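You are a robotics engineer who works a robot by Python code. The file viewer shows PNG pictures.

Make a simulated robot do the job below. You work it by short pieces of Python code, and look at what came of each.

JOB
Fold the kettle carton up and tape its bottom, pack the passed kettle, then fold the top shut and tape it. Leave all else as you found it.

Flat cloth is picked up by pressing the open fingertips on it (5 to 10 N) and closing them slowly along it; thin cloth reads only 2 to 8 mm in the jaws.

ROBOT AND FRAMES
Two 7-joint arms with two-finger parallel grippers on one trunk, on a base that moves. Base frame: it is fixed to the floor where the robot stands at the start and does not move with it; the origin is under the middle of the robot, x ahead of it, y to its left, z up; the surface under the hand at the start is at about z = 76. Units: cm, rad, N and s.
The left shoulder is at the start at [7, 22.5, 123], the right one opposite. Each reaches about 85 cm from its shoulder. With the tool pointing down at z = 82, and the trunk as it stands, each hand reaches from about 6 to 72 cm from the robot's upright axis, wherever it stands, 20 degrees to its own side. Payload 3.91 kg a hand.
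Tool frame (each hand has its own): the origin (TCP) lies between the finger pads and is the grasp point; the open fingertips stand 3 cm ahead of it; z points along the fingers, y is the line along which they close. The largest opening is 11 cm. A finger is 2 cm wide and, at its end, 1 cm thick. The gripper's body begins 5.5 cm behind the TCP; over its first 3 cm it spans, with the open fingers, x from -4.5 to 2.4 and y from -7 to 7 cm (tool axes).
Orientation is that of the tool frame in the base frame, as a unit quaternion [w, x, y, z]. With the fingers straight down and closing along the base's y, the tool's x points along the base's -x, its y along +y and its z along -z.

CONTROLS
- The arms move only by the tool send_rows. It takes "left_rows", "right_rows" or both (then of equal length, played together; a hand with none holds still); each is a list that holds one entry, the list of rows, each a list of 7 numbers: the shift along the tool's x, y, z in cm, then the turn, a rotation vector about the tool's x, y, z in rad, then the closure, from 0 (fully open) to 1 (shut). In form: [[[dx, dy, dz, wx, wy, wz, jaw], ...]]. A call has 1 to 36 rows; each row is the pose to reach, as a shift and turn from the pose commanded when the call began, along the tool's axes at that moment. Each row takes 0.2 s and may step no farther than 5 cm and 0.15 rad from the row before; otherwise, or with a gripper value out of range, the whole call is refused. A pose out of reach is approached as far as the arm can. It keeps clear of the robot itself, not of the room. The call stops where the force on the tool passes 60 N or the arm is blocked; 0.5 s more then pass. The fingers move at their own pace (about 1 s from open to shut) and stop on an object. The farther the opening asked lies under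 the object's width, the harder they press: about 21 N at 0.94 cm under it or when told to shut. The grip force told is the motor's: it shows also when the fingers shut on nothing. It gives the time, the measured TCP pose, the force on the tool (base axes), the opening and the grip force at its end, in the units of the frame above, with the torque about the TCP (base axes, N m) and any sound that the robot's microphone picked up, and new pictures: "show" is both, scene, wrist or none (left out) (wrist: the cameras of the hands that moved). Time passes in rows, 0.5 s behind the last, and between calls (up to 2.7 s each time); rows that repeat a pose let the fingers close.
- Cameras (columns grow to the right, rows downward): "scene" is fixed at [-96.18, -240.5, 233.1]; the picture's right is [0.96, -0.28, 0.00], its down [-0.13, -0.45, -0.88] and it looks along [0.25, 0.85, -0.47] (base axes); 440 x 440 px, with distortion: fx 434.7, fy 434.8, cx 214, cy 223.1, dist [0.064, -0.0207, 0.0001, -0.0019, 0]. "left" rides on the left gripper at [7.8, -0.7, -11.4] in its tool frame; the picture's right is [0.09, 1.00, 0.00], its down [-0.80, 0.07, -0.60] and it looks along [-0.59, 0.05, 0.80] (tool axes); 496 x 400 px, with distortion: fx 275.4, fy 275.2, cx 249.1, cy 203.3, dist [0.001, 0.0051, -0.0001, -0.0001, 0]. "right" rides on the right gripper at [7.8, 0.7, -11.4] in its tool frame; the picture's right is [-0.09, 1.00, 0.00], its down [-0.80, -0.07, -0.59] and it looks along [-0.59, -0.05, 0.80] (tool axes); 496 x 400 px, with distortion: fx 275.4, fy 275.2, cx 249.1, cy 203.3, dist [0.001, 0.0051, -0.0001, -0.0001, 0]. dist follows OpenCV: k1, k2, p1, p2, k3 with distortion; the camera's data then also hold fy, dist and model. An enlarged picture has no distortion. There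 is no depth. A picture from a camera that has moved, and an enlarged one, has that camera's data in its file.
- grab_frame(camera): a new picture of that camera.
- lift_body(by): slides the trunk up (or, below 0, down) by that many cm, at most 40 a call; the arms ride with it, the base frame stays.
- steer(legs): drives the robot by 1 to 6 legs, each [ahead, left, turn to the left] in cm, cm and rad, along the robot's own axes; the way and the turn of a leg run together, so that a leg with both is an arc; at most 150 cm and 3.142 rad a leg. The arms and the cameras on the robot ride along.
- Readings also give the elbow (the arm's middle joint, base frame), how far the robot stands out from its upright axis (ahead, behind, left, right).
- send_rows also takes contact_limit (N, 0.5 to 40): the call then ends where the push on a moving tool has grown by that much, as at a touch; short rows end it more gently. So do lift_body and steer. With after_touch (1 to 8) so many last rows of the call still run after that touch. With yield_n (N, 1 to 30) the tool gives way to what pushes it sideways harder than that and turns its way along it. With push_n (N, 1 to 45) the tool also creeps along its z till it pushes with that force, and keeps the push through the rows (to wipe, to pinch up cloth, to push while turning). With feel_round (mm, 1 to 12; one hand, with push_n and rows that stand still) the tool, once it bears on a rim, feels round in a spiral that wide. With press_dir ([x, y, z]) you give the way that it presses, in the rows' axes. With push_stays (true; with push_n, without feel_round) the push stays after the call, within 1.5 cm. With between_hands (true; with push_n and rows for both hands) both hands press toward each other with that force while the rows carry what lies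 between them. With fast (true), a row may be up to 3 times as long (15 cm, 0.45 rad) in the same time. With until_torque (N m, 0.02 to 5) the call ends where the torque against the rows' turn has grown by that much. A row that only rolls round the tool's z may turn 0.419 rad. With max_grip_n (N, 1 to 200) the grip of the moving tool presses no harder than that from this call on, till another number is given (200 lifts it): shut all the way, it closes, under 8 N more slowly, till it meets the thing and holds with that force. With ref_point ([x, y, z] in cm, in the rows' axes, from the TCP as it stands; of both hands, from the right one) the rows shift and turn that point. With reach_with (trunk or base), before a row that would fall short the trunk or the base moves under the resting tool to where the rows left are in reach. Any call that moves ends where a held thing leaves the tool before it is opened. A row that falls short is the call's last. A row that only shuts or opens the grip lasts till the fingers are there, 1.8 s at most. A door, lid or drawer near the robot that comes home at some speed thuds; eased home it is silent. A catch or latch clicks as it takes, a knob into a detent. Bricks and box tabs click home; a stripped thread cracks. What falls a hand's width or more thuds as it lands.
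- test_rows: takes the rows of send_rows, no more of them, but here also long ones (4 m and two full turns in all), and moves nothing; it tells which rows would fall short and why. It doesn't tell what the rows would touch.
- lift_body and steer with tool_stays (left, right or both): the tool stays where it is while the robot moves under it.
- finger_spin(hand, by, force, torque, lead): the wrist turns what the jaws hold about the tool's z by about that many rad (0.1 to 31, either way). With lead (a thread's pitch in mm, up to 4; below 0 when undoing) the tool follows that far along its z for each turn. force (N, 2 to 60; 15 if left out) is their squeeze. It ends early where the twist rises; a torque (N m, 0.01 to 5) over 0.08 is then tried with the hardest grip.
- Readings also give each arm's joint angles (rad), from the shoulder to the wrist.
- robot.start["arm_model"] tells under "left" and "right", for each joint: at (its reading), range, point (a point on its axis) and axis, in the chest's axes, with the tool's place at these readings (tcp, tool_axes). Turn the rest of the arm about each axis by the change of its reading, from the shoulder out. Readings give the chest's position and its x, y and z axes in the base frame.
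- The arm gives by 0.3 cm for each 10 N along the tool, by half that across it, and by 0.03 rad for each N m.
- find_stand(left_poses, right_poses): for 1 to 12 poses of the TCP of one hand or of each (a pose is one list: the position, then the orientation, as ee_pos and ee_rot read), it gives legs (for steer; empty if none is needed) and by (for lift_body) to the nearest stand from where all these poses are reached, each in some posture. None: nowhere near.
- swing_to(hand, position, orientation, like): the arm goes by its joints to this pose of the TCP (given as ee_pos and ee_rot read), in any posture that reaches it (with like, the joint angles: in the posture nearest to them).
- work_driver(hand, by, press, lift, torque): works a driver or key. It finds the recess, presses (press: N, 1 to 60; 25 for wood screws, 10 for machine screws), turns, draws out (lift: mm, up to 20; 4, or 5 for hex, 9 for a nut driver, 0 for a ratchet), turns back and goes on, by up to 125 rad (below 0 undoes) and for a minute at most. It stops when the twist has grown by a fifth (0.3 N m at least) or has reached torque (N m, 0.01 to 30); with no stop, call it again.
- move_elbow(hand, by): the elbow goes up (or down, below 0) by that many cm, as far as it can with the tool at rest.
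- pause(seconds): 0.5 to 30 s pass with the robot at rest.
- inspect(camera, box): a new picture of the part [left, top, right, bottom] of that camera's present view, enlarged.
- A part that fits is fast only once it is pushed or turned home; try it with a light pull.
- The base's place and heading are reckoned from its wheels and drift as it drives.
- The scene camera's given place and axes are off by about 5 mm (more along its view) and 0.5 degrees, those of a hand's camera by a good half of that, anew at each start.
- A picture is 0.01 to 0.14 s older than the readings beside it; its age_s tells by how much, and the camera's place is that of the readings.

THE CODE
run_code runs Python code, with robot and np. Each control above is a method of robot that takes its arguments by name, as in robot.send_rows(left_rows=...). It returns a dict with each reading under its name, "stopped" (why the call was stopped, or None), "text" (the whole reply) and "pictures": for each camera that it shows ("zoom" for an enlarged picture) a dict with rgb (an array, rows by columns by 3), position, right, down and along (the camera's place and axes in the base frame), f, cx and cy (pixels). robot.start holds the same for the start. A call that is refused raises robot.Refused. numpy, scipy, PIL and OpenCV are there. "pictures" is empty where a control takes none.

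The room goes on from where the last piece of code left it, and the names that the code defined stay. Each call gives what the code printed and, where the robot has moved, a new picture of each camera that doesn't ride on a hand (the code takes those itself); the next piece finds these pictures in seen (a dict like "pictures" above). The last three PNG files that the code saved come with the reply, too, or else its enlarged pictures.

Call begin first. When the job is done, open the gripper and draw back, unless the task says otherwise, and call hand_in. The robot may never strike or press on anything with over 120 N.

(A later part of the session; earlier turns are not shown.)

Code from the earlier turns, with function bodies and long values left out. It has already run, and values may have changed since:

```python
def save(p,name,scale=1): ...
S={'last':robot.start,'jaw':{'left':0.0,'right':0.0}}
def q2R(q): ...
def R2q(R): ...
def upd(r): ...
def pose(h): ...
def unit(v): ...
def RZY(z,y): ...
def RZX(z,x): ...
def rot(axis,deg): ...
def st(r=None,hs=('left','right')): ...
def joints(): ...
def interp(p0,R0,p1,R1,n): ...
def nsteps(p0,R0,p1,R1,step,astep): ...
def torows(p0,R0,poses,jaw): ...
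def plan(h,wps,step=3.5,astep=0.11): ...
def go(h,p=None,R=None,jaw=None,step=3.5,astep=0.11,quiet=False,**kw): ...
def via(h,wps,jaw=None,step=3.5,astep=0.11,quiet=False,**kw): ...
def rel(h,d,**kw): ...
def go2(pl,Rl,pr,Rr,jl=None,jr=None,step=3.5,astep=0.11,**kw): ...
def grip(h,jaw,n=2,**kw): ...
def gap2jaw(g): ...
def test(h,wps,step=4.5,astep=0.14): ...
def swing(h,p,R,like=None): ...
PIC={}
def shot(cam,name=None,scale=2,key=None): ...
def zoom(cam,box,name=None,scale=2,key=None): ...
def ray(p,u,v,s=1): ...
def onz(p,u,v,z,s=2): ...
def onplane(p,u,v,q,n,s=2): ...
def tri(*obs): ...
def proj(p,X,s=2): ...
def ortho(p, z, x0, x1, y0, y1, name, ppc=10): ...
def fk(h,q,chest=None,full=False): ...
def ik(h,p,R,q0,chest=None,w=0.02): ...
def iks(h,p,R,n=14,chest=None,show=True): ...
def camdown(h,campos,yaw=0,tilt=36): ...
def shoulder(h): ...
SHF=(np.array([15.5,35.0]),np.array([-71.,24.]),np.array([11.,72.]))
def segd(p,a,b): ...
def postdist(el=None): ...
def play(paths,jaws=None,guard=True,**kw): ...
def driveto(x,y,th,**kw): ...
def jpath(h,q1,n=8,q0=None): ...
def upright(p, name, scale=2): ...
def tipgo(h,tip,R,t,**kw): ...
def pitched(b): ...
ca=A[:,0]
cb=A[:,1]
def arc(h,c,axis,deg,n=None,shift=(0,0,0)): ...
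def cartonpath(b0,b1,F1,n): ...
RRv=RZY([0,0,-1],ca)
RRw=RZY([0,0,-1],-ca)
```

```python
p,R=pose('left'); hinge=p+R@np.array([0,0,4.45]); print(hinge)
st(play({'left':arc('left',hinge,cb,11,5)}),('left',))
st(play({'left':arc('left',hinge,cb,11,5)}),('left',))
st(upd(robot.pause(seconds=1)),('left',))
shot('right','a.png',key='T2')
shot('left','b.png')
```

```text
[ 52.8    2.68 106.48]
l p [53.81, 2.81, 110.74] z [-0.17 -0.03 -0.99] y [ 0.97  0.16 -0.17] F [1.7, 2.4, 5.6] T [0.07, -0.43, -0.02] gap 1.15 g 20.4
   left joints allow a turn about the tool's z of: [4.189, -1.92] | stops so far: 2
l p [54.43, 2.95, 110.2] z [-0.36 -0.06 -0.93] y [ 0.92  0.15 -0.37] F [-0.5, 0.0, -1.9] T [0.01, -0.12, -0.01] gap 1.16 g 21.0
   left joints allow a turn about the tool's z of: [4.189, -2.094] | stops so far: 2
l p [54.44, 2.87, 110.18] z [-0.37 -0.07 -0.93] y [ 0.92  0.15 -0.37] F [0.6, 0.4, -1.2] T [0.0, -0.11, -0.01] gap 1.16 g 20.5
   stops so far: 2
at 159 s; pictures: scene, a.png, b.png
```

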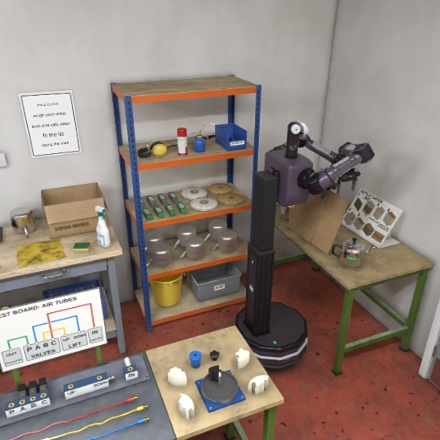

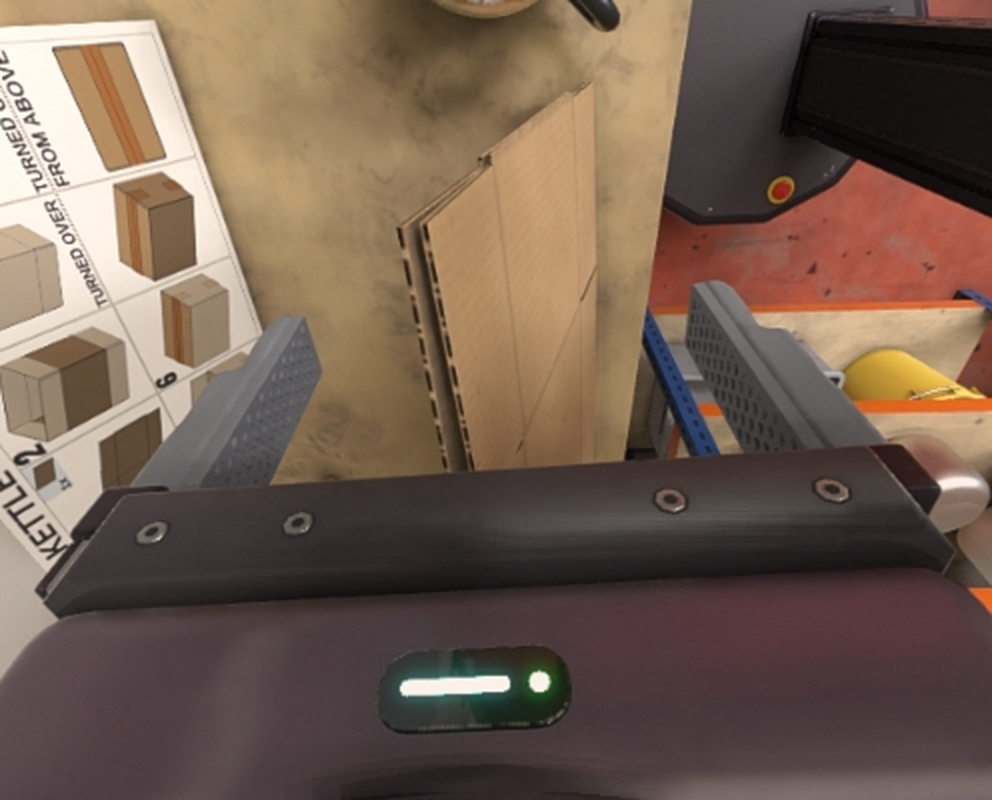

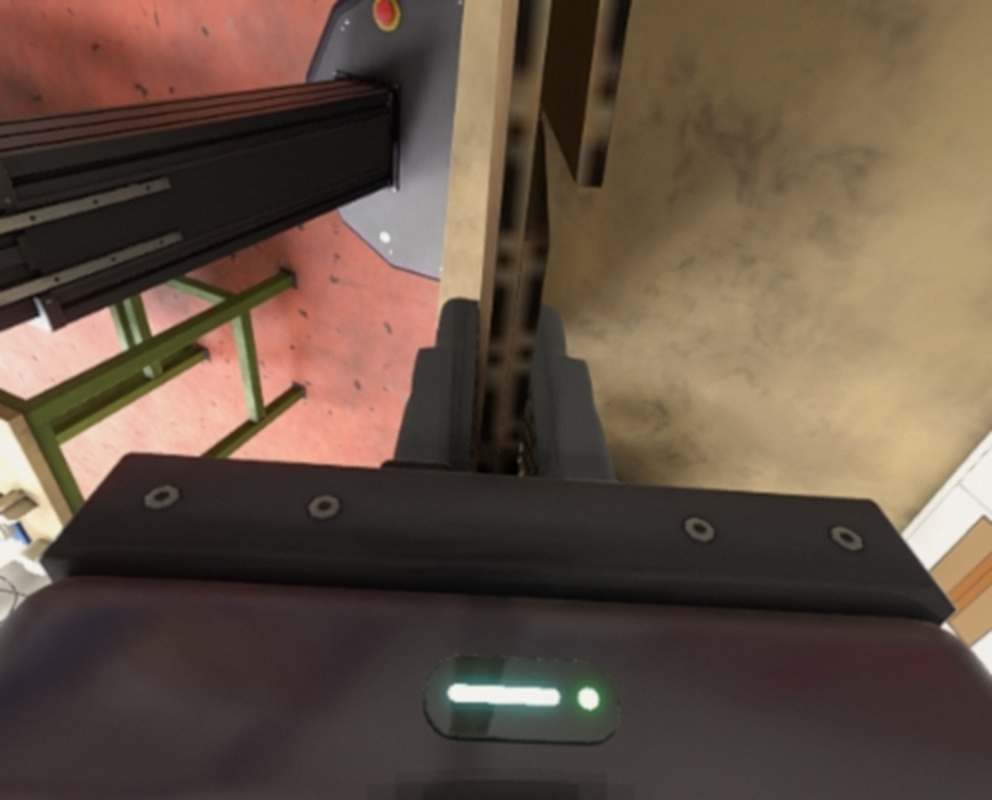

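```python
rel('left',3*ca,quiet=True)
r=rel('left',[0,0,-3],step=0.3,contact_limit=3)
p,R=pose('left'); hinge=p+R@np.array([0,0,4.45]); print(hinge, 'lean',np.degrees(np.arccos((hinge[2]-76)/30.45)))
for k in range(5):
    play({'left':arc('left',hinge,cb,-9,4)+[arc('left',hinge,cb,-9,1)[0]]*2}); st(None,('left',))
shot('right','a.png',key='T3')
shot('left','b.png')
```

```text
l p [57.52, 3.48, 109.3] z [-0.37 -0.07 -0.93] y [ 0.91  0.15 -0.38] F [-0.4, 0.2, -0.6] T [-0.13, -0.13, 0.07] gap 1.16 g 20.6
  STOPPED: stopped in row 5 (left hand): the force on the tool changed by as much as was asked; the commanded pose now lies on the row's line, as far along as the tool got
   left joints allow a turn about the tool's z of: [4.014, -2.094] | stops so far: 2 | stopped in row 5 (left hand): the force on the tool changed by as much as was asked; the commanded pose now lies on the row's line, as far along as the tool got
[ 55.88   3.19 105.17] lean 16.63918292038365
l p [56.76, 3.15, 109.71] z [-0.24 -0.04 -0.97] y [ 0.96  0.16 -0.24] F [-0.8, 1.1, 0.0] T [-0.04, 0.38, 0.04] gap 1.16 g 20.8
   left joints allow a turn about the tool's z of: [4.189, -1.92] | stops so far: 2
l p [55.9, 3.19, 109.85] z [-0.09 -0.02 -1.  ] y [ 0.98  0.17 -0.09] F [-1.8, 0.7, 3.3] T [-0.03, 0.88, -0.03] gap 1.17 g 20.8
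   left joints allow a turn about the tool's z of: [4.189, -1.92] | stops so far: 2
l p [55.19, 2.97, 109.74] z [ 0.05  0.01 -1.  ] y [0.98 0.17 0.05] F [-2.3, 1.2, 6.6] T [-0.14, 1.19, -0.08] gap 1.17 g 21.2
   left joints allow a turn about the tool's z of: [4.363, -1.745] | stops so far: 2
l p [54.44, 2.96, 109.68] z [ 0.2   0.04 -0.98] y [0.96 0.17 0.2 ] F [-2.6, 0.0, 7.8] T [-0.03, 1.37, 0.01] gap 1.15 g 21.2
   left joints allow a turn about the tool's z of: [4.363, -1.745] | stops so far: 2
l p [53.9, 2.84, 109.57] z [ 0.35  0.06 -0.93] y [0.92 0.16 0.36] F [-1.2, 0.0, 8.4] T [-0.04, 1.23, 0.03] gap 1.06 g 20.8
   left joints allow a turn about the tool's z of: [4.363, -1.745] | stops so far: 2
at 167 s; pictures: scene, a.png, b.png
```

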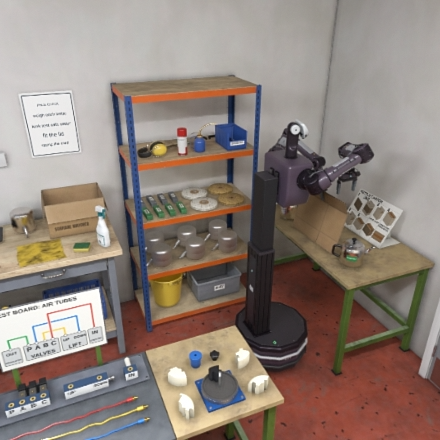

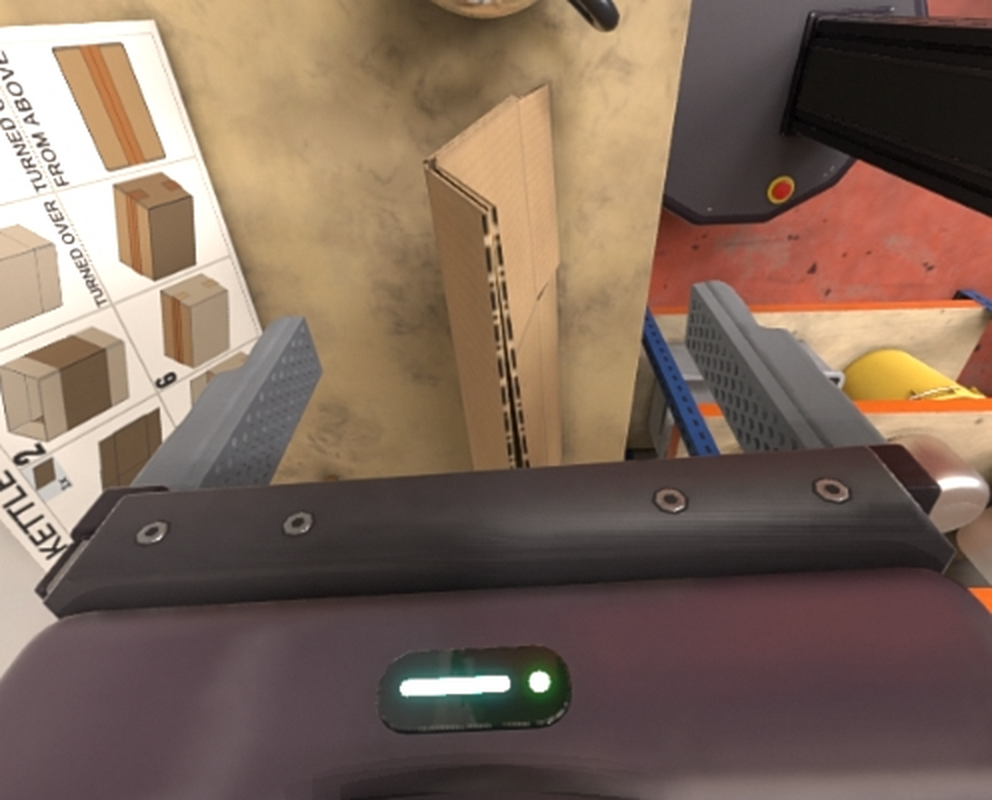

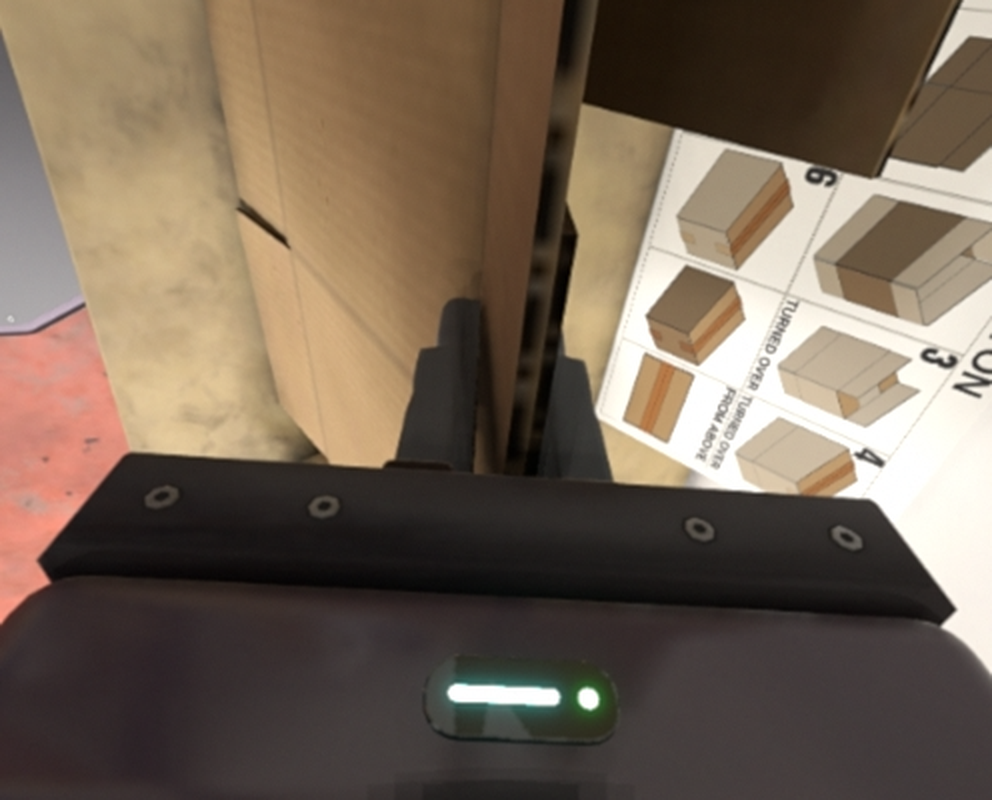

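```python
def pit(h='left'):
    R=pose(h)[1]; z=R[:,2]; return np.degrees(np.arctan2(-z[2],z@ca))
def step_arc(deg):
    P=arc('left',hinge,cb,deg,4); play({'left':P+[P[-1]]*3}); r=S['last']; print('pitch %.1f'%pit(),'F',r['left_ft_force'],'T',r['left_torque'],r['left_finger_gap'],r['stopped'])
for d in(-8,-7,8,8,8,8): step_arc(d)
shot('right','a.png',key='T3')
shot('left','b.png')
```

```text
pitch 60.4 F [-2.9, 0.0, 9.4] T [-0.09, 1.02, 0.08] 0.96 None
pitch 53.1 F [-0.5, -1.9, 9.7] T [0.0, 0.78, 0.11] 0.9 None
pitch 60.1 F [-0.4, 2.0, 5.5] T [0.03, 0.36, 0.0] 0.97 None
pitch 67.8 F [1.0, 0.3, 4.1] T [-0.01, 0.05, -0.03] 0.98 None
pitch 75.6 F [1.1, -0.1, 2.9] T [-0.07, -0.17, 0.04] 1.06 None
pitch 84.1 F [-0.1, 0.2, -1.9] T [-0.01, -0.01, 0.01] 1.07 None
at 177 s; pictures: scene, a.png, b.png
```

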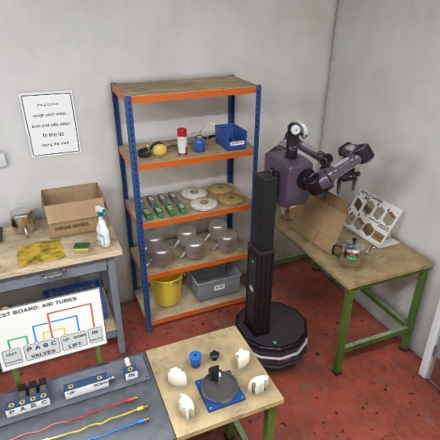

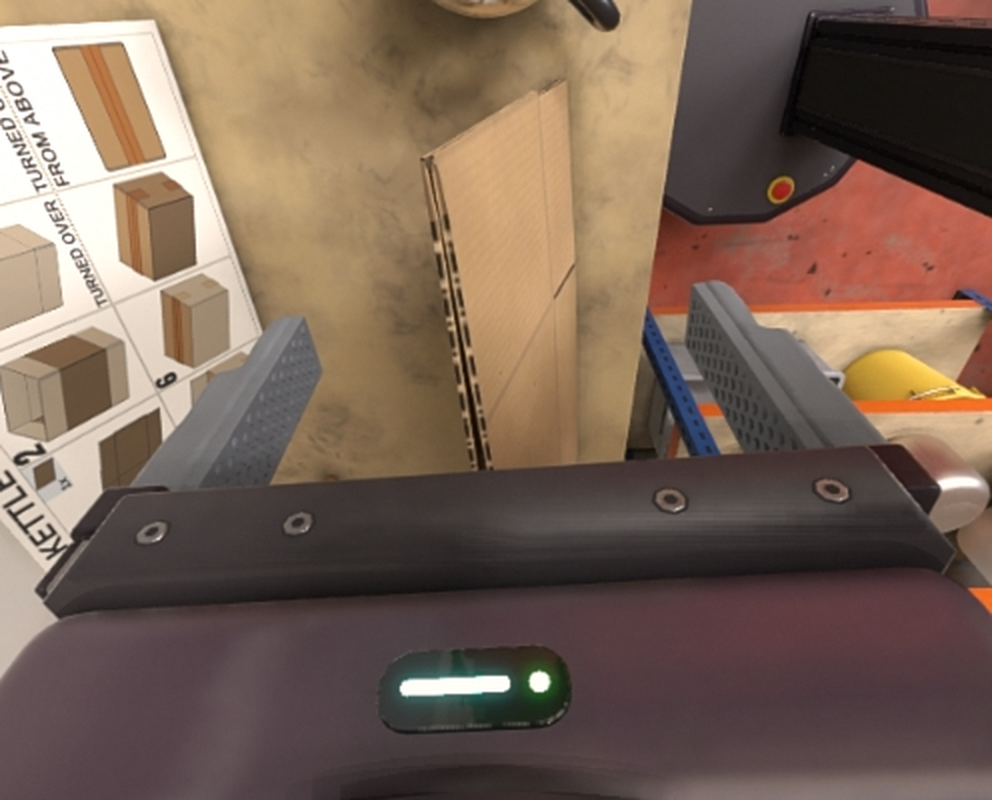

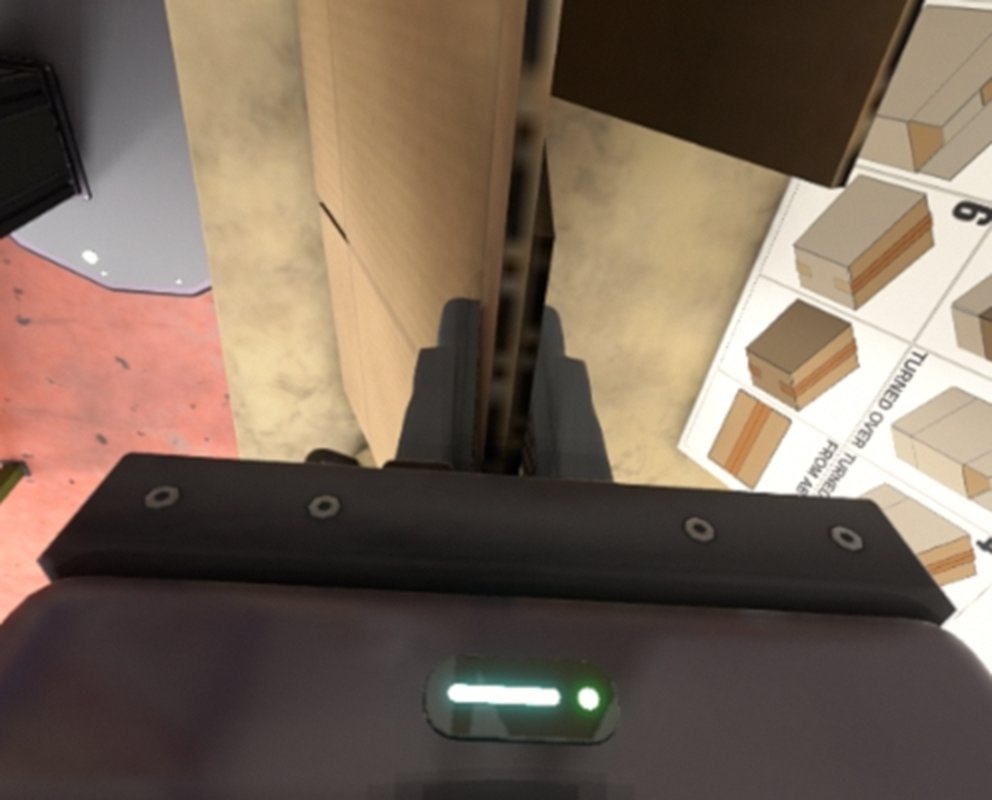

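```python
TH=np.array([0,0,4.45])
rel('right',[0,-6,5],quiet=True)
p,R=pose('left'); hinge=p+R@TH
tipgo('left',hinge+[0,0,3],R,TH,quiet=True)
P=[(hinge+[0,0,3]-7*ca*i/12-pitched(84-40*i/12)@TH,pitched(84-40*i/12)) for i in range(1,13)]
st(play({'left':P}),('left',)); print(postdist())
r=rel('left',[0,0,-6],step=0.3,contact_limit=3)
p,R=pose('left'); hinge=p+R@TH; print(hinge, 'lean',np.degrees(np.arccos((hinge[2]-76)/30.45)))
zoom('scene',[280,165,380,265],'c.png')
shot('right','a.png',key='T3')
```

```text
l p [45.6, 1.17, 111.04] z [ 0.71  0.12 -0.7 ] y [0.69 0.11 0.72] F [0.0, -0.2, -2.0] T [-0.05, 0.11, 0.03] gap 1.07 g 21.1
   left joints allow a turn about the tool's z of: [5.411, -0.698] | stops so far: 2
27.708243148141513
l p [45.6, 1.17, 107.53] z [ 0.71  0.12 -0.69] y [0.68 0.12 0.72] F [-0.4, 0.5, -1.6] T [0.0, 0.09, 0.01] gap 1.07 g 21.1
  STOPPED: stopped in row 13 (left hand): the force on the tool changed by as much as was asked; the commanded pose now lies on the row's line, as far along as the tool got
   left joints allow a turn about the tool's z of: [5.411, -0.873] | stops so far: 2 | stopped in row 13 (left hand): the force on the tool changed by as much as was asked; the commanded pose now lies on the row's line, as far along as the tool got
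[ 48.77   1.7  104.45] lean 20.879196887067295
at 185 s; pictures: scene, c.png, a.png
```

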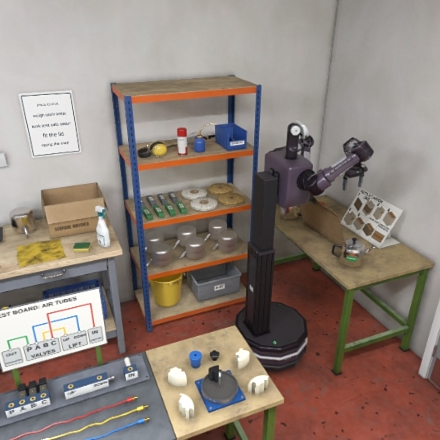

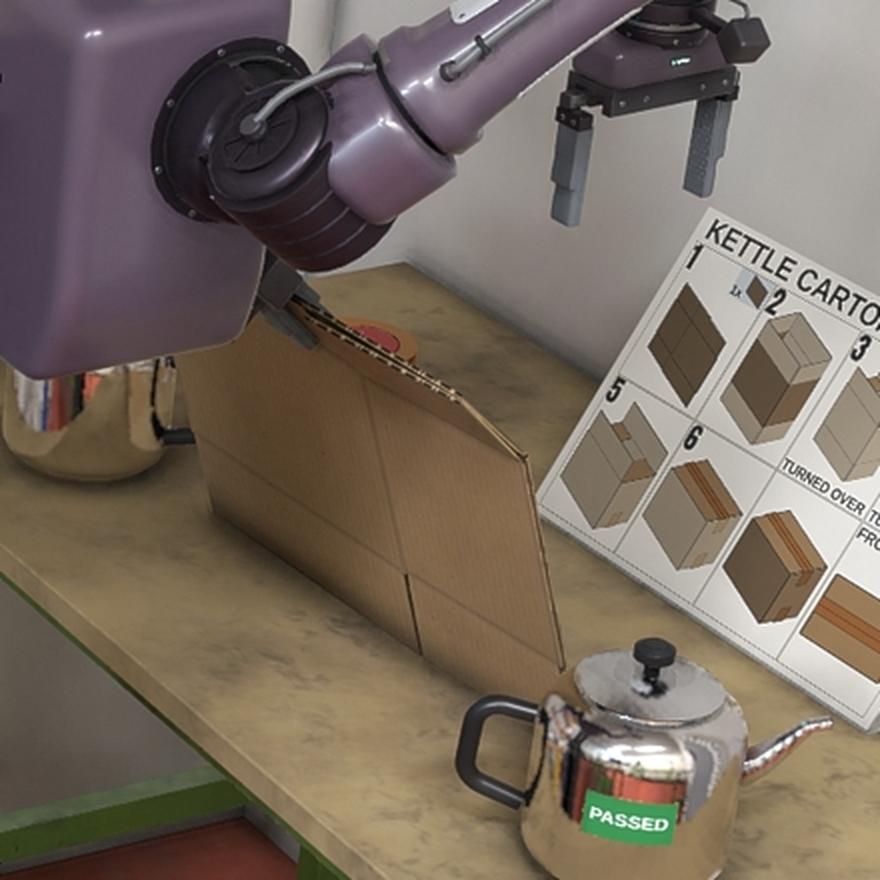

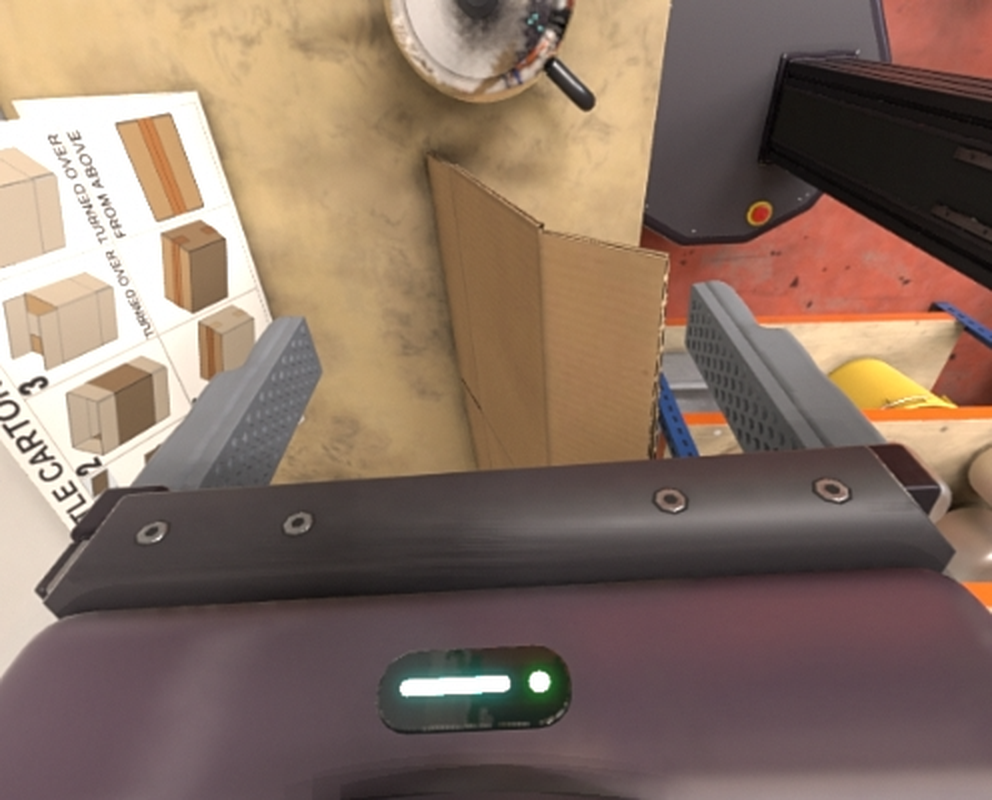

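```python
for d in(9,9,9,8): step_arc(d)
zoom('scene',[280,165,380,265],'c.png')
shot('right','a.png',key='T4')
shot('left','b.png'); joints()
```

```text
pitch 52.3 F [0.4, -0.3, 1.1] T [0.08, -0.32, 0.05] 1.1 None
pitch 60.7 F [0.6, -0.4, 3.1] T [0.08, -0.59, 0.03] 1.17 None
pitch 69.5 F [0.6, -0.3, 3.3] T [0.03, -0.68, 0.05] 1.17 None
pitch 77.2 F [0.5, 0.7, 3.9] T [0.03, -0.7, 0.06] 1.18 None
left [1.916, 0.78, -2.119, 2.243, -1.152, -0.213, 1.442] elbow [33.77, 25.64, 145.98]
right [2.414, 0.452, -2.087, 1.864, -1.258, 0.681, 1.272] elbow [40.17, -50.31, 159.26]
base [10.39, -19.65, 0.115] chest [10.76, -19.44, 139.31] out [51.9, 26.5, 50.0, 41.3] t 191.2
at 191 s; pictures: scene, c.png, a.png, b.png
```

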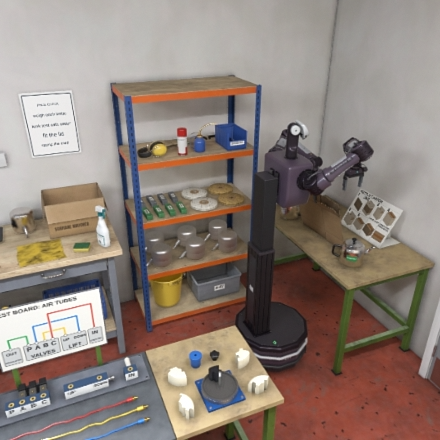

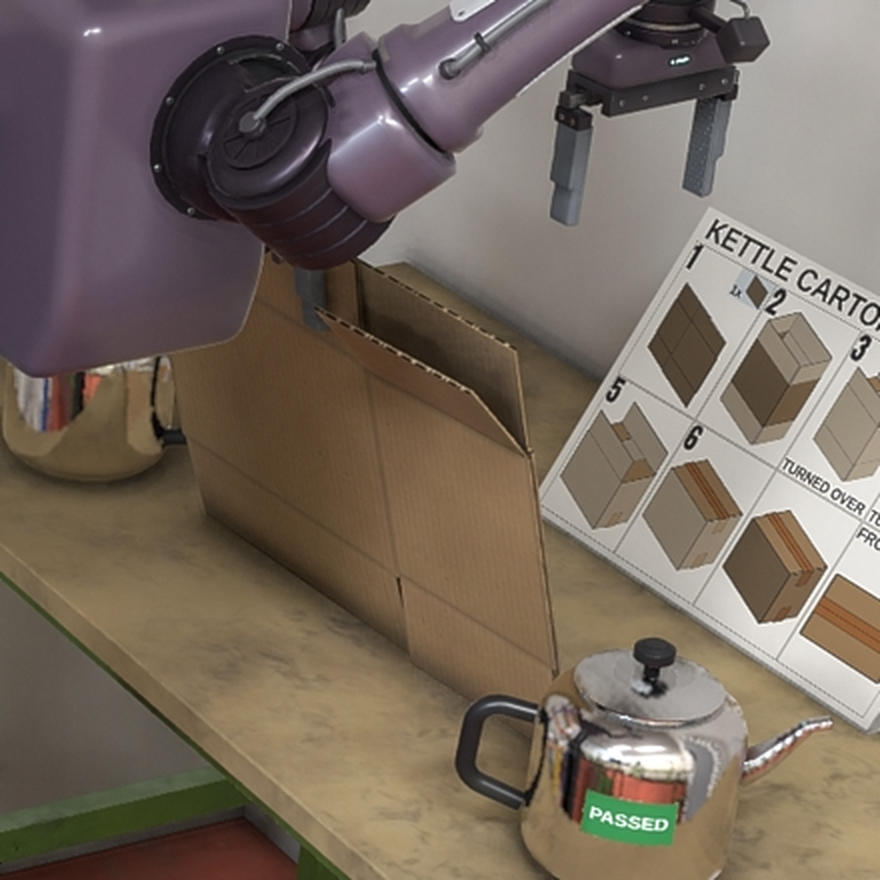

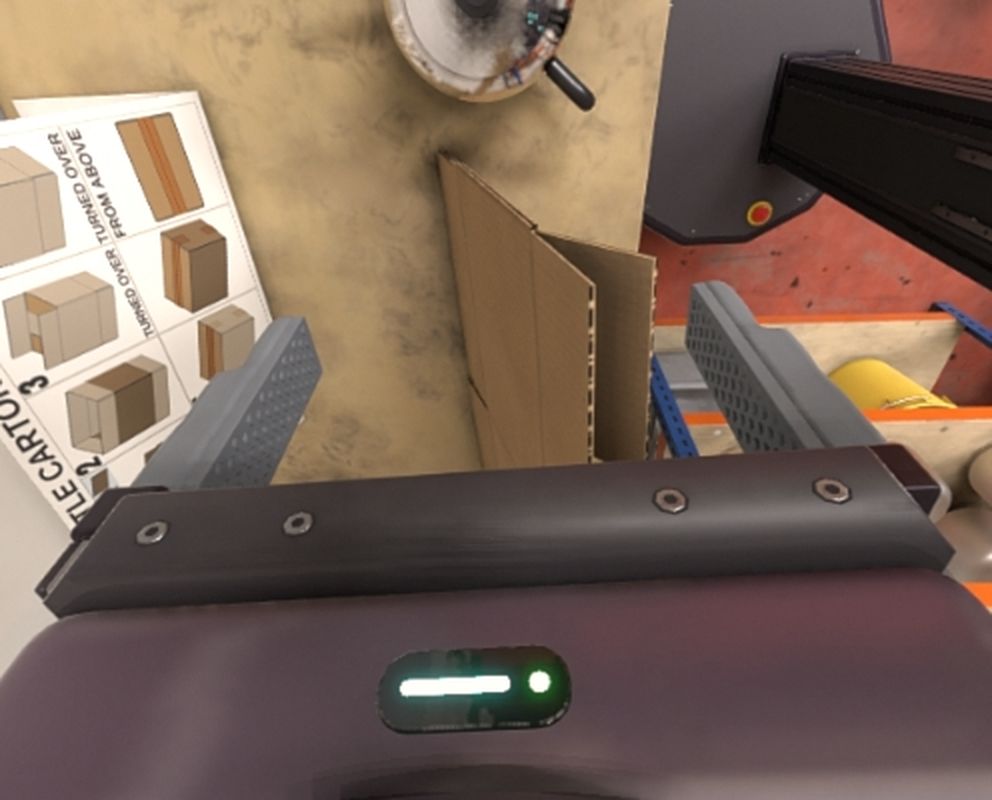

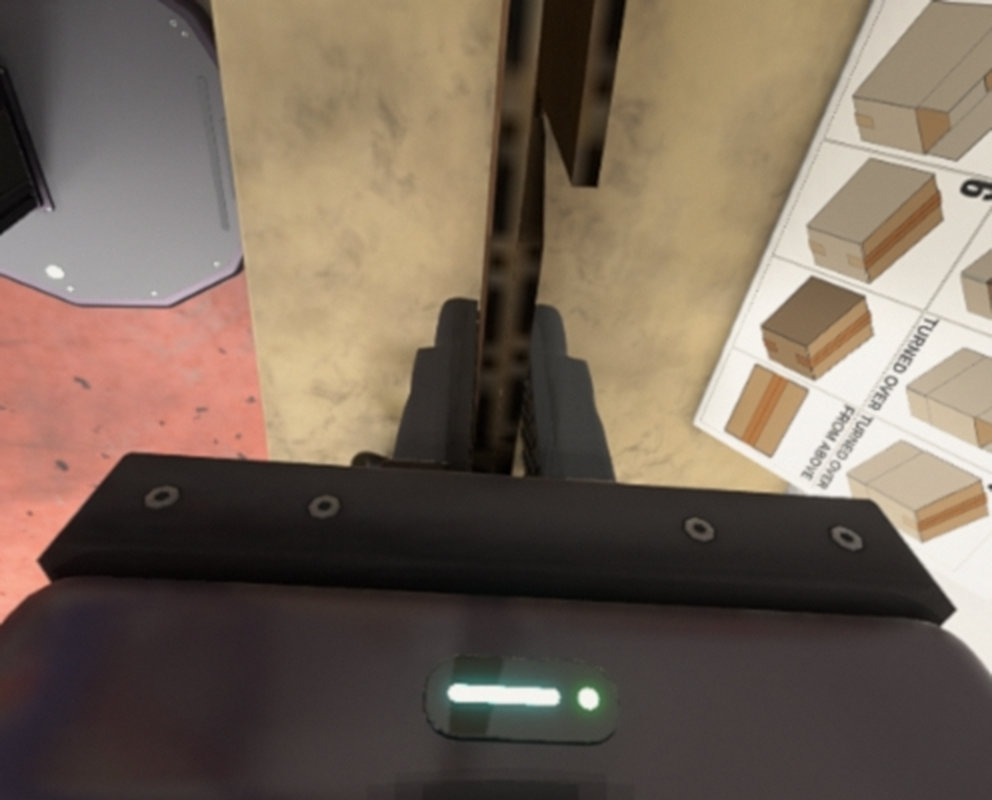

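```python
T4=PIC['T4']; p,R=pose('left'); hinge=p+R@TH
for uv in[(655,258),(538,232),(592,285)]: 
    X=onplane(T4,*uv,hinge-22.7*cb,cb); print(X,(X-hinge)@ca,(X-hinge)[2])
driveto(3,-19,0.118,tool_stays='left'); st()
def pitchedR(b): return rot(cb,b)@RZY(ca,[0,0,-1])
print(pitchedR(90),RRw)
p,R=pose('left'); hinge=p+R@TH
HR=hinge-13.5*cb-0.4*ca
Rg=pitchedR(46)
test('right',[(HR-Rg@[0,0,14]-8*cb,Rg),(HR-Rg@[0,0,14],Rg),(HR-Rg@[0,0,6.2],Rg)])
```

```text
[ 47.09 -21.76 110.54] -5.826666722609051 5.665299801219135
[ 53.2  -20.73 104.62] 0.3730288490640888 -0.25188539270105537
[ 50.94 -21.11 113.39] -1.9281499656859482 8.519842916534486
base [2.86, -18.84, 0.122] None post 17.3
l p [47.81, 1.57, 109.24] z [ 0.22  0.03 -0.98] y [0.96 0.16 0.22] F [1.4, 0.0, 3.8] T [-0.04, -0.57, 0.02] gap 1.17 g 21.3
r p [48.42, -24.21, 129.04] z [ 0. -0. -1.] y [-0.99 -0.17  0.  ] F [0.7, -0.1, -0.5] T [-0.05, 0.03, -0.06] gap 11.0 g 0.1
   stops so far: 2
[[ 0.17 -0.99 -0.  ]
 [-0.99 -0.17 -0.  ]
 [-0.    0.   -1.  ]] [[ 0.17 -0.99  0.  ]
 [-0.99 -0.17  0.  ]
 [ 0.    0.   -1.  ]]
every row is in reach
at 193 s; pictures: scene
```

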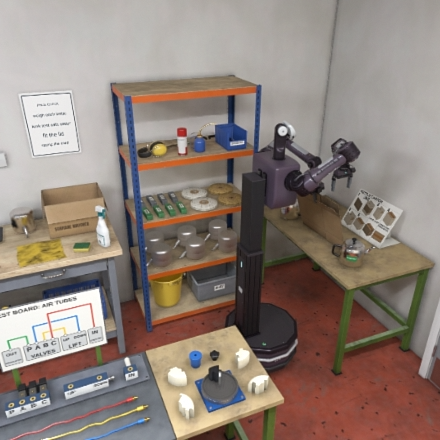

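```python
Rg=pitchedR(44); HR=hinge-13.5*cb-0.0*ca+[0,0,-0.3]
via('right',[(HR-Rg@[0,0,15]-8*cb+[0,0,3],Rg),(HR-Rg@[0,0,14],Rg)],jaw=gap2jaw(3)); joints()
shot('right','a.png',key='T5')
```

```text
r p [41.22, -13.14, 114.11] z [ 0.71  0.12 -0.7 ] y [-0.69 -0.11 -0.72] F [0.1, 0.3, 0.3] T [-0.01, 0.02, -0.01] gap 3.02 g 0.1
   right joints allow a turn about the tool's z of: [0.524, -0.349] | stops so far: 2
left [1.866, 0.656, -2.072, 1.967, -1.127, -0.124, 1.319] elbow [28.98, 24.1, 145.89]
right [2.192, -0.248, -2.096, 2.222, -1.26, -0.454, 2.416] elbow [35.09, -28.8, 155.48]
base [2.88, -18.85, 0.122] chest [3.28, -18.63, 139.45] out [51.6, 26.5, 47.1, 29.0] t 196.0
at 196 s; pictures: scene, a.png
```

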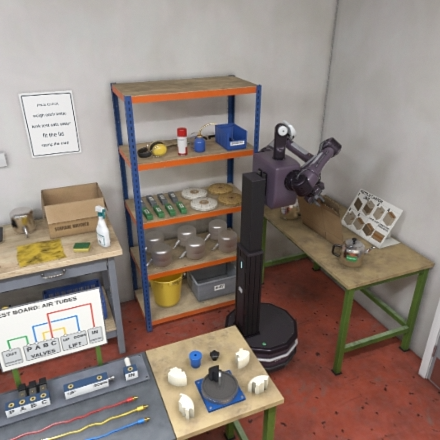

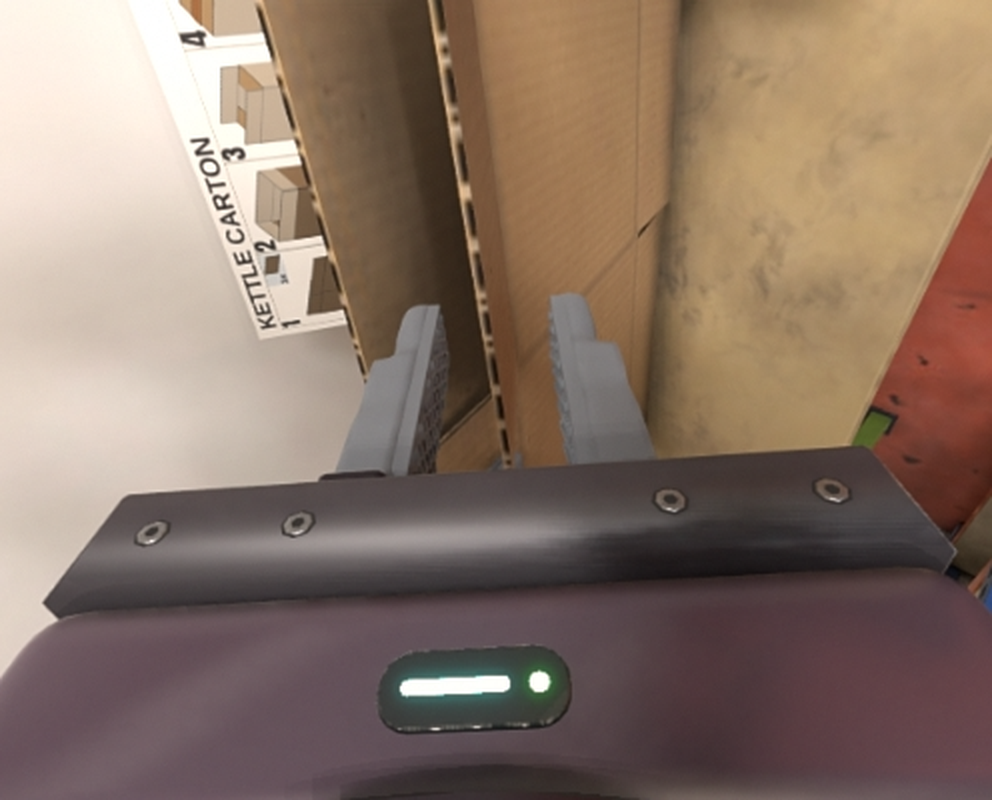

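```python
p,R=pose('right')
go('right',p+R@[0,-0.2,7.8],jaw=gap2jaw(2.0),step=1,contact_limit=6)
shot('right','a.png')
grip('right',1.0,n=4); st(); joints()
shot('right','b.png')
```

```text
r p [46.74, -12.21, 108.79] z [ 0.71  0.12 -0.7 ] y [-0.69 -0.12 -0.72] F [-0.6, 0.6, 0.2] T [-0.03, -0.01, -0.09] gap 2.01 g 0.1
   right joints allow a turn about the tool's z of: [1.047, -1.047] | stops so far: 2
r p [46.76, -12.19, 108.74] z [ 0.71  0.12 -0.7 ] y [-0.69 -0.13 -0.72] F [-2.3, -0.6, 0.1] T [-0.35, 0.04, 0.28] gap 0.32 g 21.2
   right joints allow a turn about the tool's z of: [1.047, -1.047] | stops so far: 2
l p [47.88, 1.61, 109.32] z [ 0.22  0.03 -0.97] y [0.96 0.16 0.22] F [1.5, -0.1, 2.2] T [0.09, -0.19, -0.03] gap 1.16 g 21.6
r p [46.76, -12.19, 108.74] z [ 0.71  0.12 -0.7 ] y [-0.69 -0.13 -0.72] F [-2.3, -0.6, 0.1] T [-0.35, 0.04, 0.28] gap 0.32 g 21.2
   right joints allow a turn about the tool's z of: [1.047, -1.047] | stops so far: 2
left [1.871, 0.658, -2.07, 1.972, -1.131, -0.122, 1.319] elbow [28.71, 23.94, 145.61]
right [1.953, -0.147, -2.224, 2.004, -1.173, -0.634, 2.11] elbow [39.32, -31.03, 149.15]
base [2.88, -18.85, 0.122] chest [3.36, -18.75, 139.22] out [51.6, 26.5, 47.1, 28.6] t 201.8
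at 202 s; pictures: scene, a.png, b.png
```

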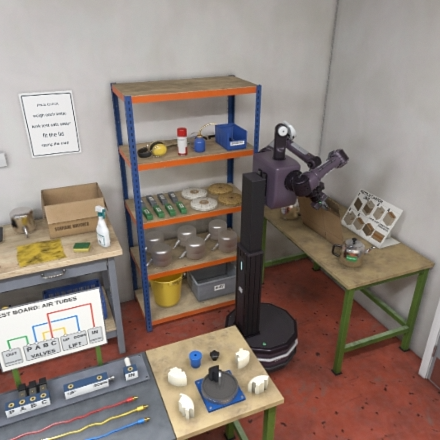

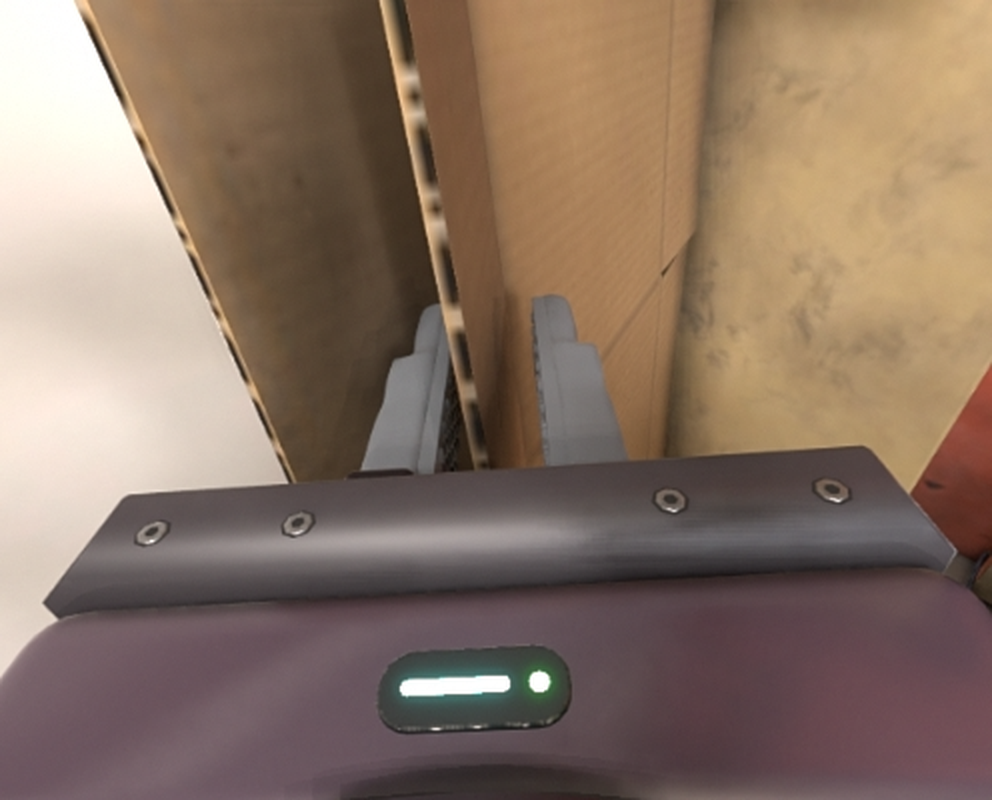

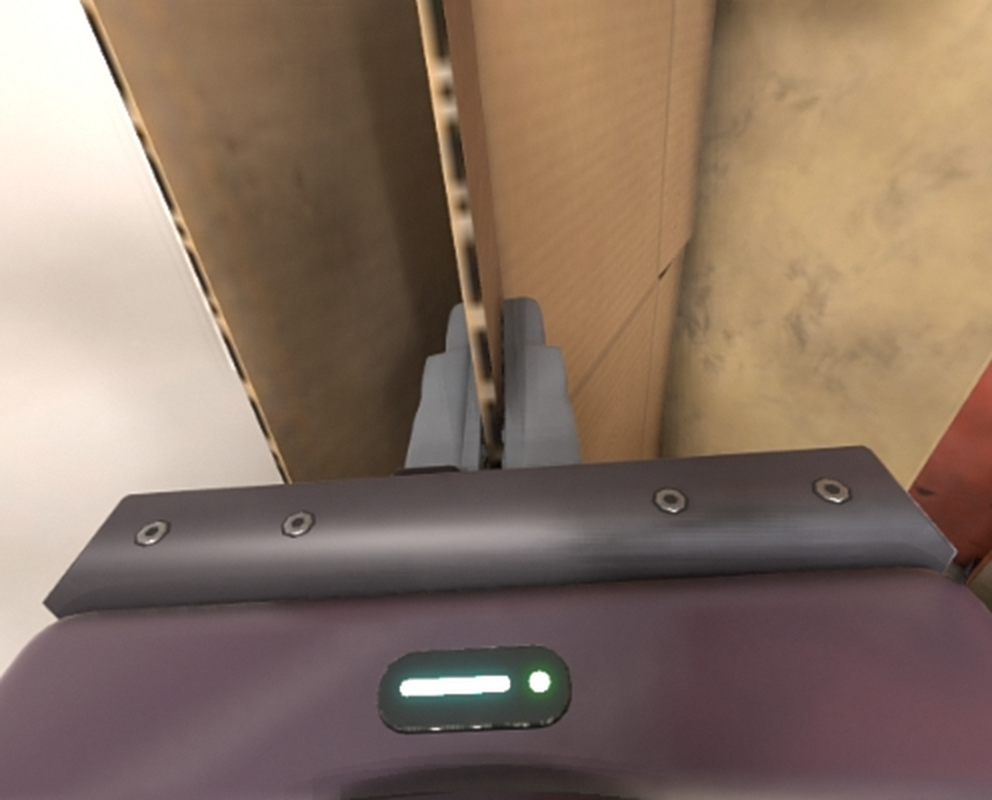

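```python
for d in(-8,-7): step_arc(d)
grip('left',gap2jaw(3.0),n=4)
p,R=pose('left'); go('left',p-R[:,2]*10,step=1.5)
Lg=pitched(79); HL=hinge+12*cb+0.5*ca
go('left',HL-Lg@[0,0,15],Lg); joints(); print(postdist()); st()
shot('left','a.png',key='T6')
zoom('scene',[280,165,380,265],'c.png')
```

```text
pitch 69.3 F [2.1, 1.5, 0.2] T [-0.07, -0.06, -0.06] 1.15 None
pitch 62.5 F [1.5, -0.2, 1.0] T [0.01, 0.05, 0.0] 1.15 None
l p [46.76, 1.37, 108.7] z [ 0.46  0.07 -0.89] y [0.87 0.15 0.46] F [0.6, -0.7, -0.4] T [0.02, -0.01, 0.02] gap 2.96 g 0.1
   left joints allow a turn about the tool's z of: [4.538, -1.745] | stops so far: 2
l p [42.19, 0.71, 117.72] z [ 0.46  0.07 -0.89] y [0.87 0.15 0.46] F [-0.7, 1.0, 0.1] T [0.01, 0.0, 0.02] gap 2.96 g 0.2
   left joints allow a turn about the tool's z of: [3.316, -1.396] | stops so far: 2
GUARD: elbow near the shelf 6.762070688775738
l p [43.38, 6.99, 118.58] z [ 0.33  0.05 -0.94] y [0.93 0.16 0.33] F [-0.1, -0.4, -0.2] T [-0.03, 0.0, -0.04] gap 2.96 g 0.0
  STOPPED: guard
   left joints allow a turn about the tool's z of: [4.363, -1.745] | stops so far: 2
left [2.11, 0.977, -1.998, 2.278, -1.312, -0.086, 1.311] elbow [20.16, 30.1, 148.23]
right [1.946, -0.15, -2.229, 1.997, -1.173, -0.637, 2.117] elbow [39.0, -31.06, 149.14]
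base [2.88, -18.85, 0.122] chest [3.28, -18.76, 139.45] out [47.6, 26.5, 53.8, 28.5] t 209.6
6.762070688775738
l p [43.38, 6.99, 118.58] z [ 0.33  0.05 -0.94] y [0.93 0.16 0.33] F [-0.1, -0.4, -0.2] T [-0.03, 0.0, -0.04] gap 2.96 g 0.0
r p [46.85, -12.17, 108.74] z [ 0.71  0.11 -0.7 ] y [-0.69 -0.12 -0.72] F [0.2, -0.9, 0.7] T [-0.24, 0.1, 0.02] gap 0.32 g 21.2
  STOPPED: guard
   left joints allow a turn about the tool's z of: [4.363, -1.745] | stops so far: 2
at 210 s; pictures: scene, a.png, c.png
```

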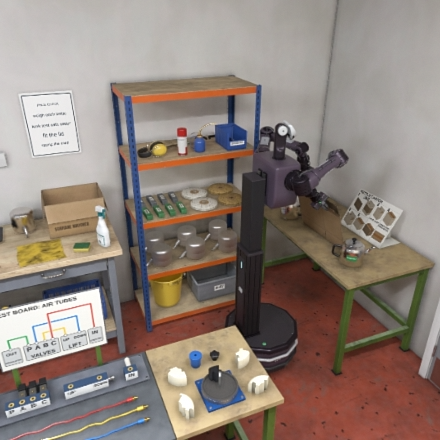

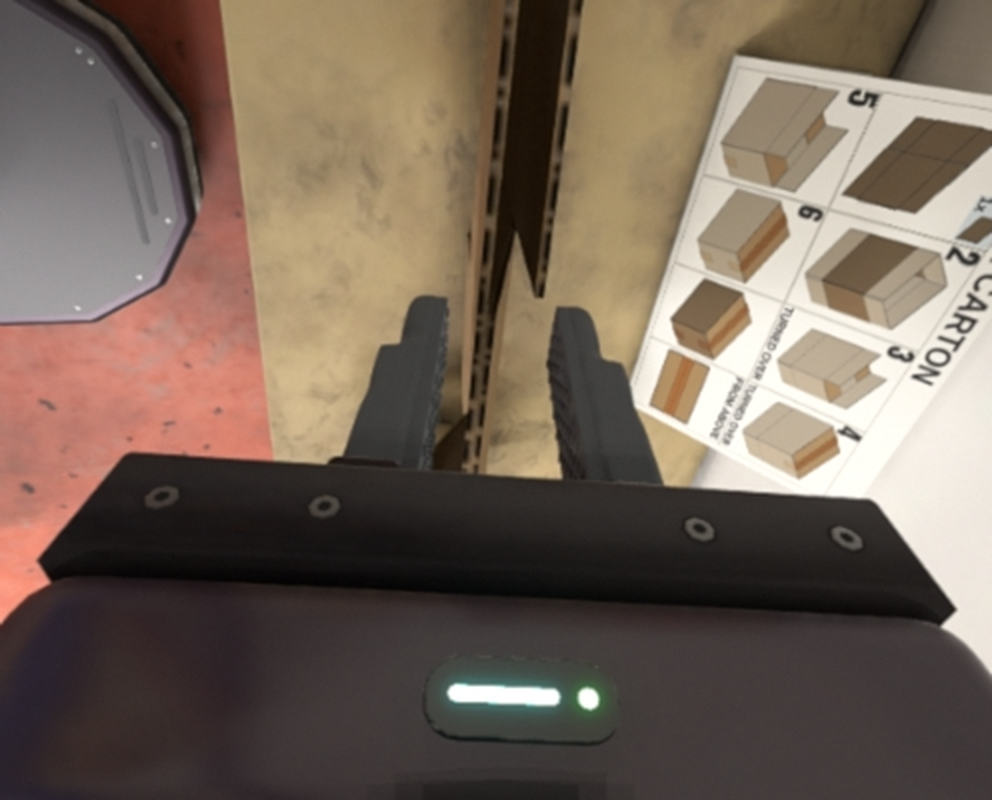

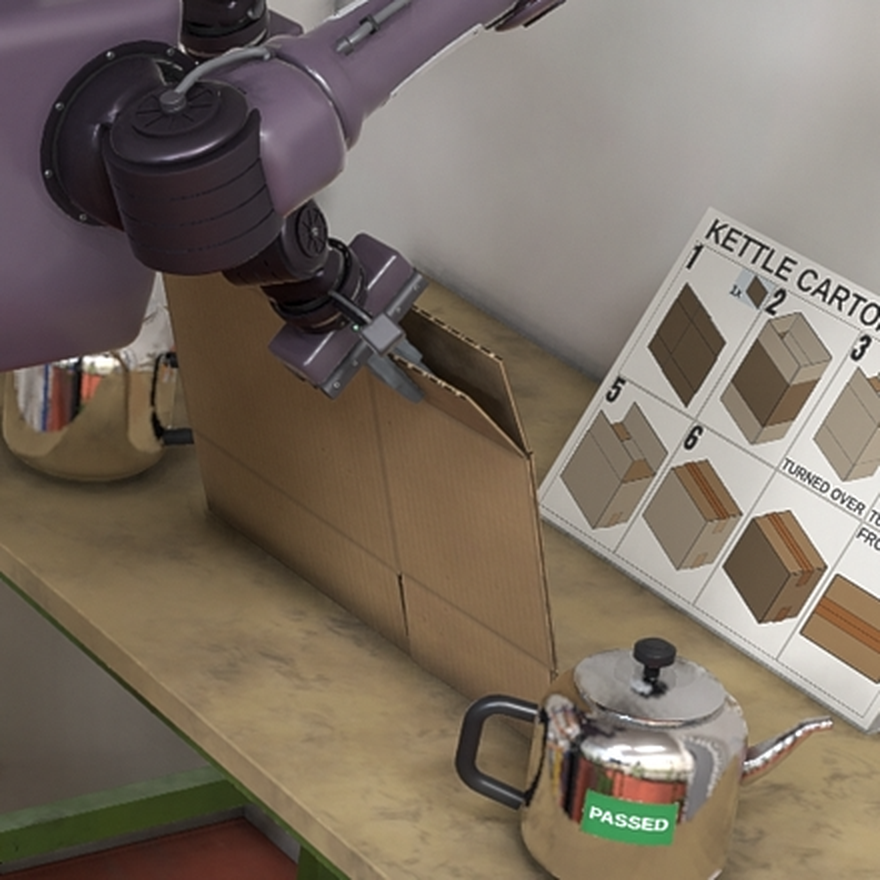

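```python
import inspect as _i
def play(paths,jaws=None,guard=True,**kw):
    n=len(next(iter(paths.values()))); i=0; jaws=jaws or {}
    while i<n:
        m=min(36,n-i); d0=postdist()
        risk=guard and 'left' in paths and min(segd(shoulder('left')[:2],SHF[0],SHF[1]),segd(shoulder('left')[:2],SHF[0],SHF[2]))<39
        if risk:
            p0,R0=pose('left'); acc=0; k=0
            for p,R in paths['left'][i:i+m]:
                acc+=np.linalg.norm((p-19*R[:,2])-(p0-19*R0[:,2])); p0,R0=p,R
                if k>0 and acc>max(1.5,(d0-9)*0.6): break
                k+=1
            m=k
        a={}
        for h,P in paths.items():
            if jaws.get(h) is not None: S['jaw'][h]=jaws[h]
            p0,R0=pose(h); a[h+'_rows']=[torows(p0,R0,P[i:i+m],S['jaw'][h])]
        r=upd(robot.send_rows(**a,**kw))
        if r['stopped'] or 'out of reach' in r['text']: break
        if risk and postdist()<12.5 and postdist()<d0-0.3:
            print('GUARD: elbow near the shelf',postdist()); r['stopped']='guard'; break
        i+=m
    return r
r=upd(robot.lift_body(by=4,tool_stays='right')); st(); 
driveto(8,-18.5,0.122,tool_stays='right'); joints(); st()
```

```text
l p [43.42, 7.01, 122.45] z [ 0.33  0.05 -0.94] y [0.93 0.16 0.33] F [0.6, -0.2, -0.3] T [0.0, 0.01, 0.0] gap 2.96 g 0.0
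r p [46.82, -12.2, 108.74] z [ 0.71  0.11 -0.7 ] y [-0.69 -0.12 -0.72] F [-0.9, -0.1, -0.4] T [-0.27, 0.03, -0.02] gap 0.32 g 21.1
   stops so far: 2
base [7.73, -18.22, 0.113] None post 10.8
left [2.129, 0.974, -2.009, 2.281, -1.309, -0.077, 1.316] elbow [25.16, 30.07, 152.23]
right [1.81, -0.288, -2.253, 2.007, -1.335, -0.714, 2.356] elbow [43.8, -26.82, 148.73]
base [7.73, -18.22, 0.113] chest [8.36, -18.17, 143.32] out [46.8, 26.5, 53.7, 29.1] t 212.8
l p [48.3, 7.42, 122.73] z [ 0.33  0.05 -0.94] y [0.93 0.16 0.33] F [0.0, -0.3, -0.3] T [-0.02, 0.0, 0.03] gap 2.96 g 0.0
r p [46.76, -12.13, 108.81] z [ 0.71  0.11 -0.7 ] y [-0.69 -0.12 -0.72] F [-0.9, -0.4, 0.1] T [-0.3, 0.08, 0.01] gap 0.32 g 21.2
   stops so far: 2
at 213 s; pictures: scene
```

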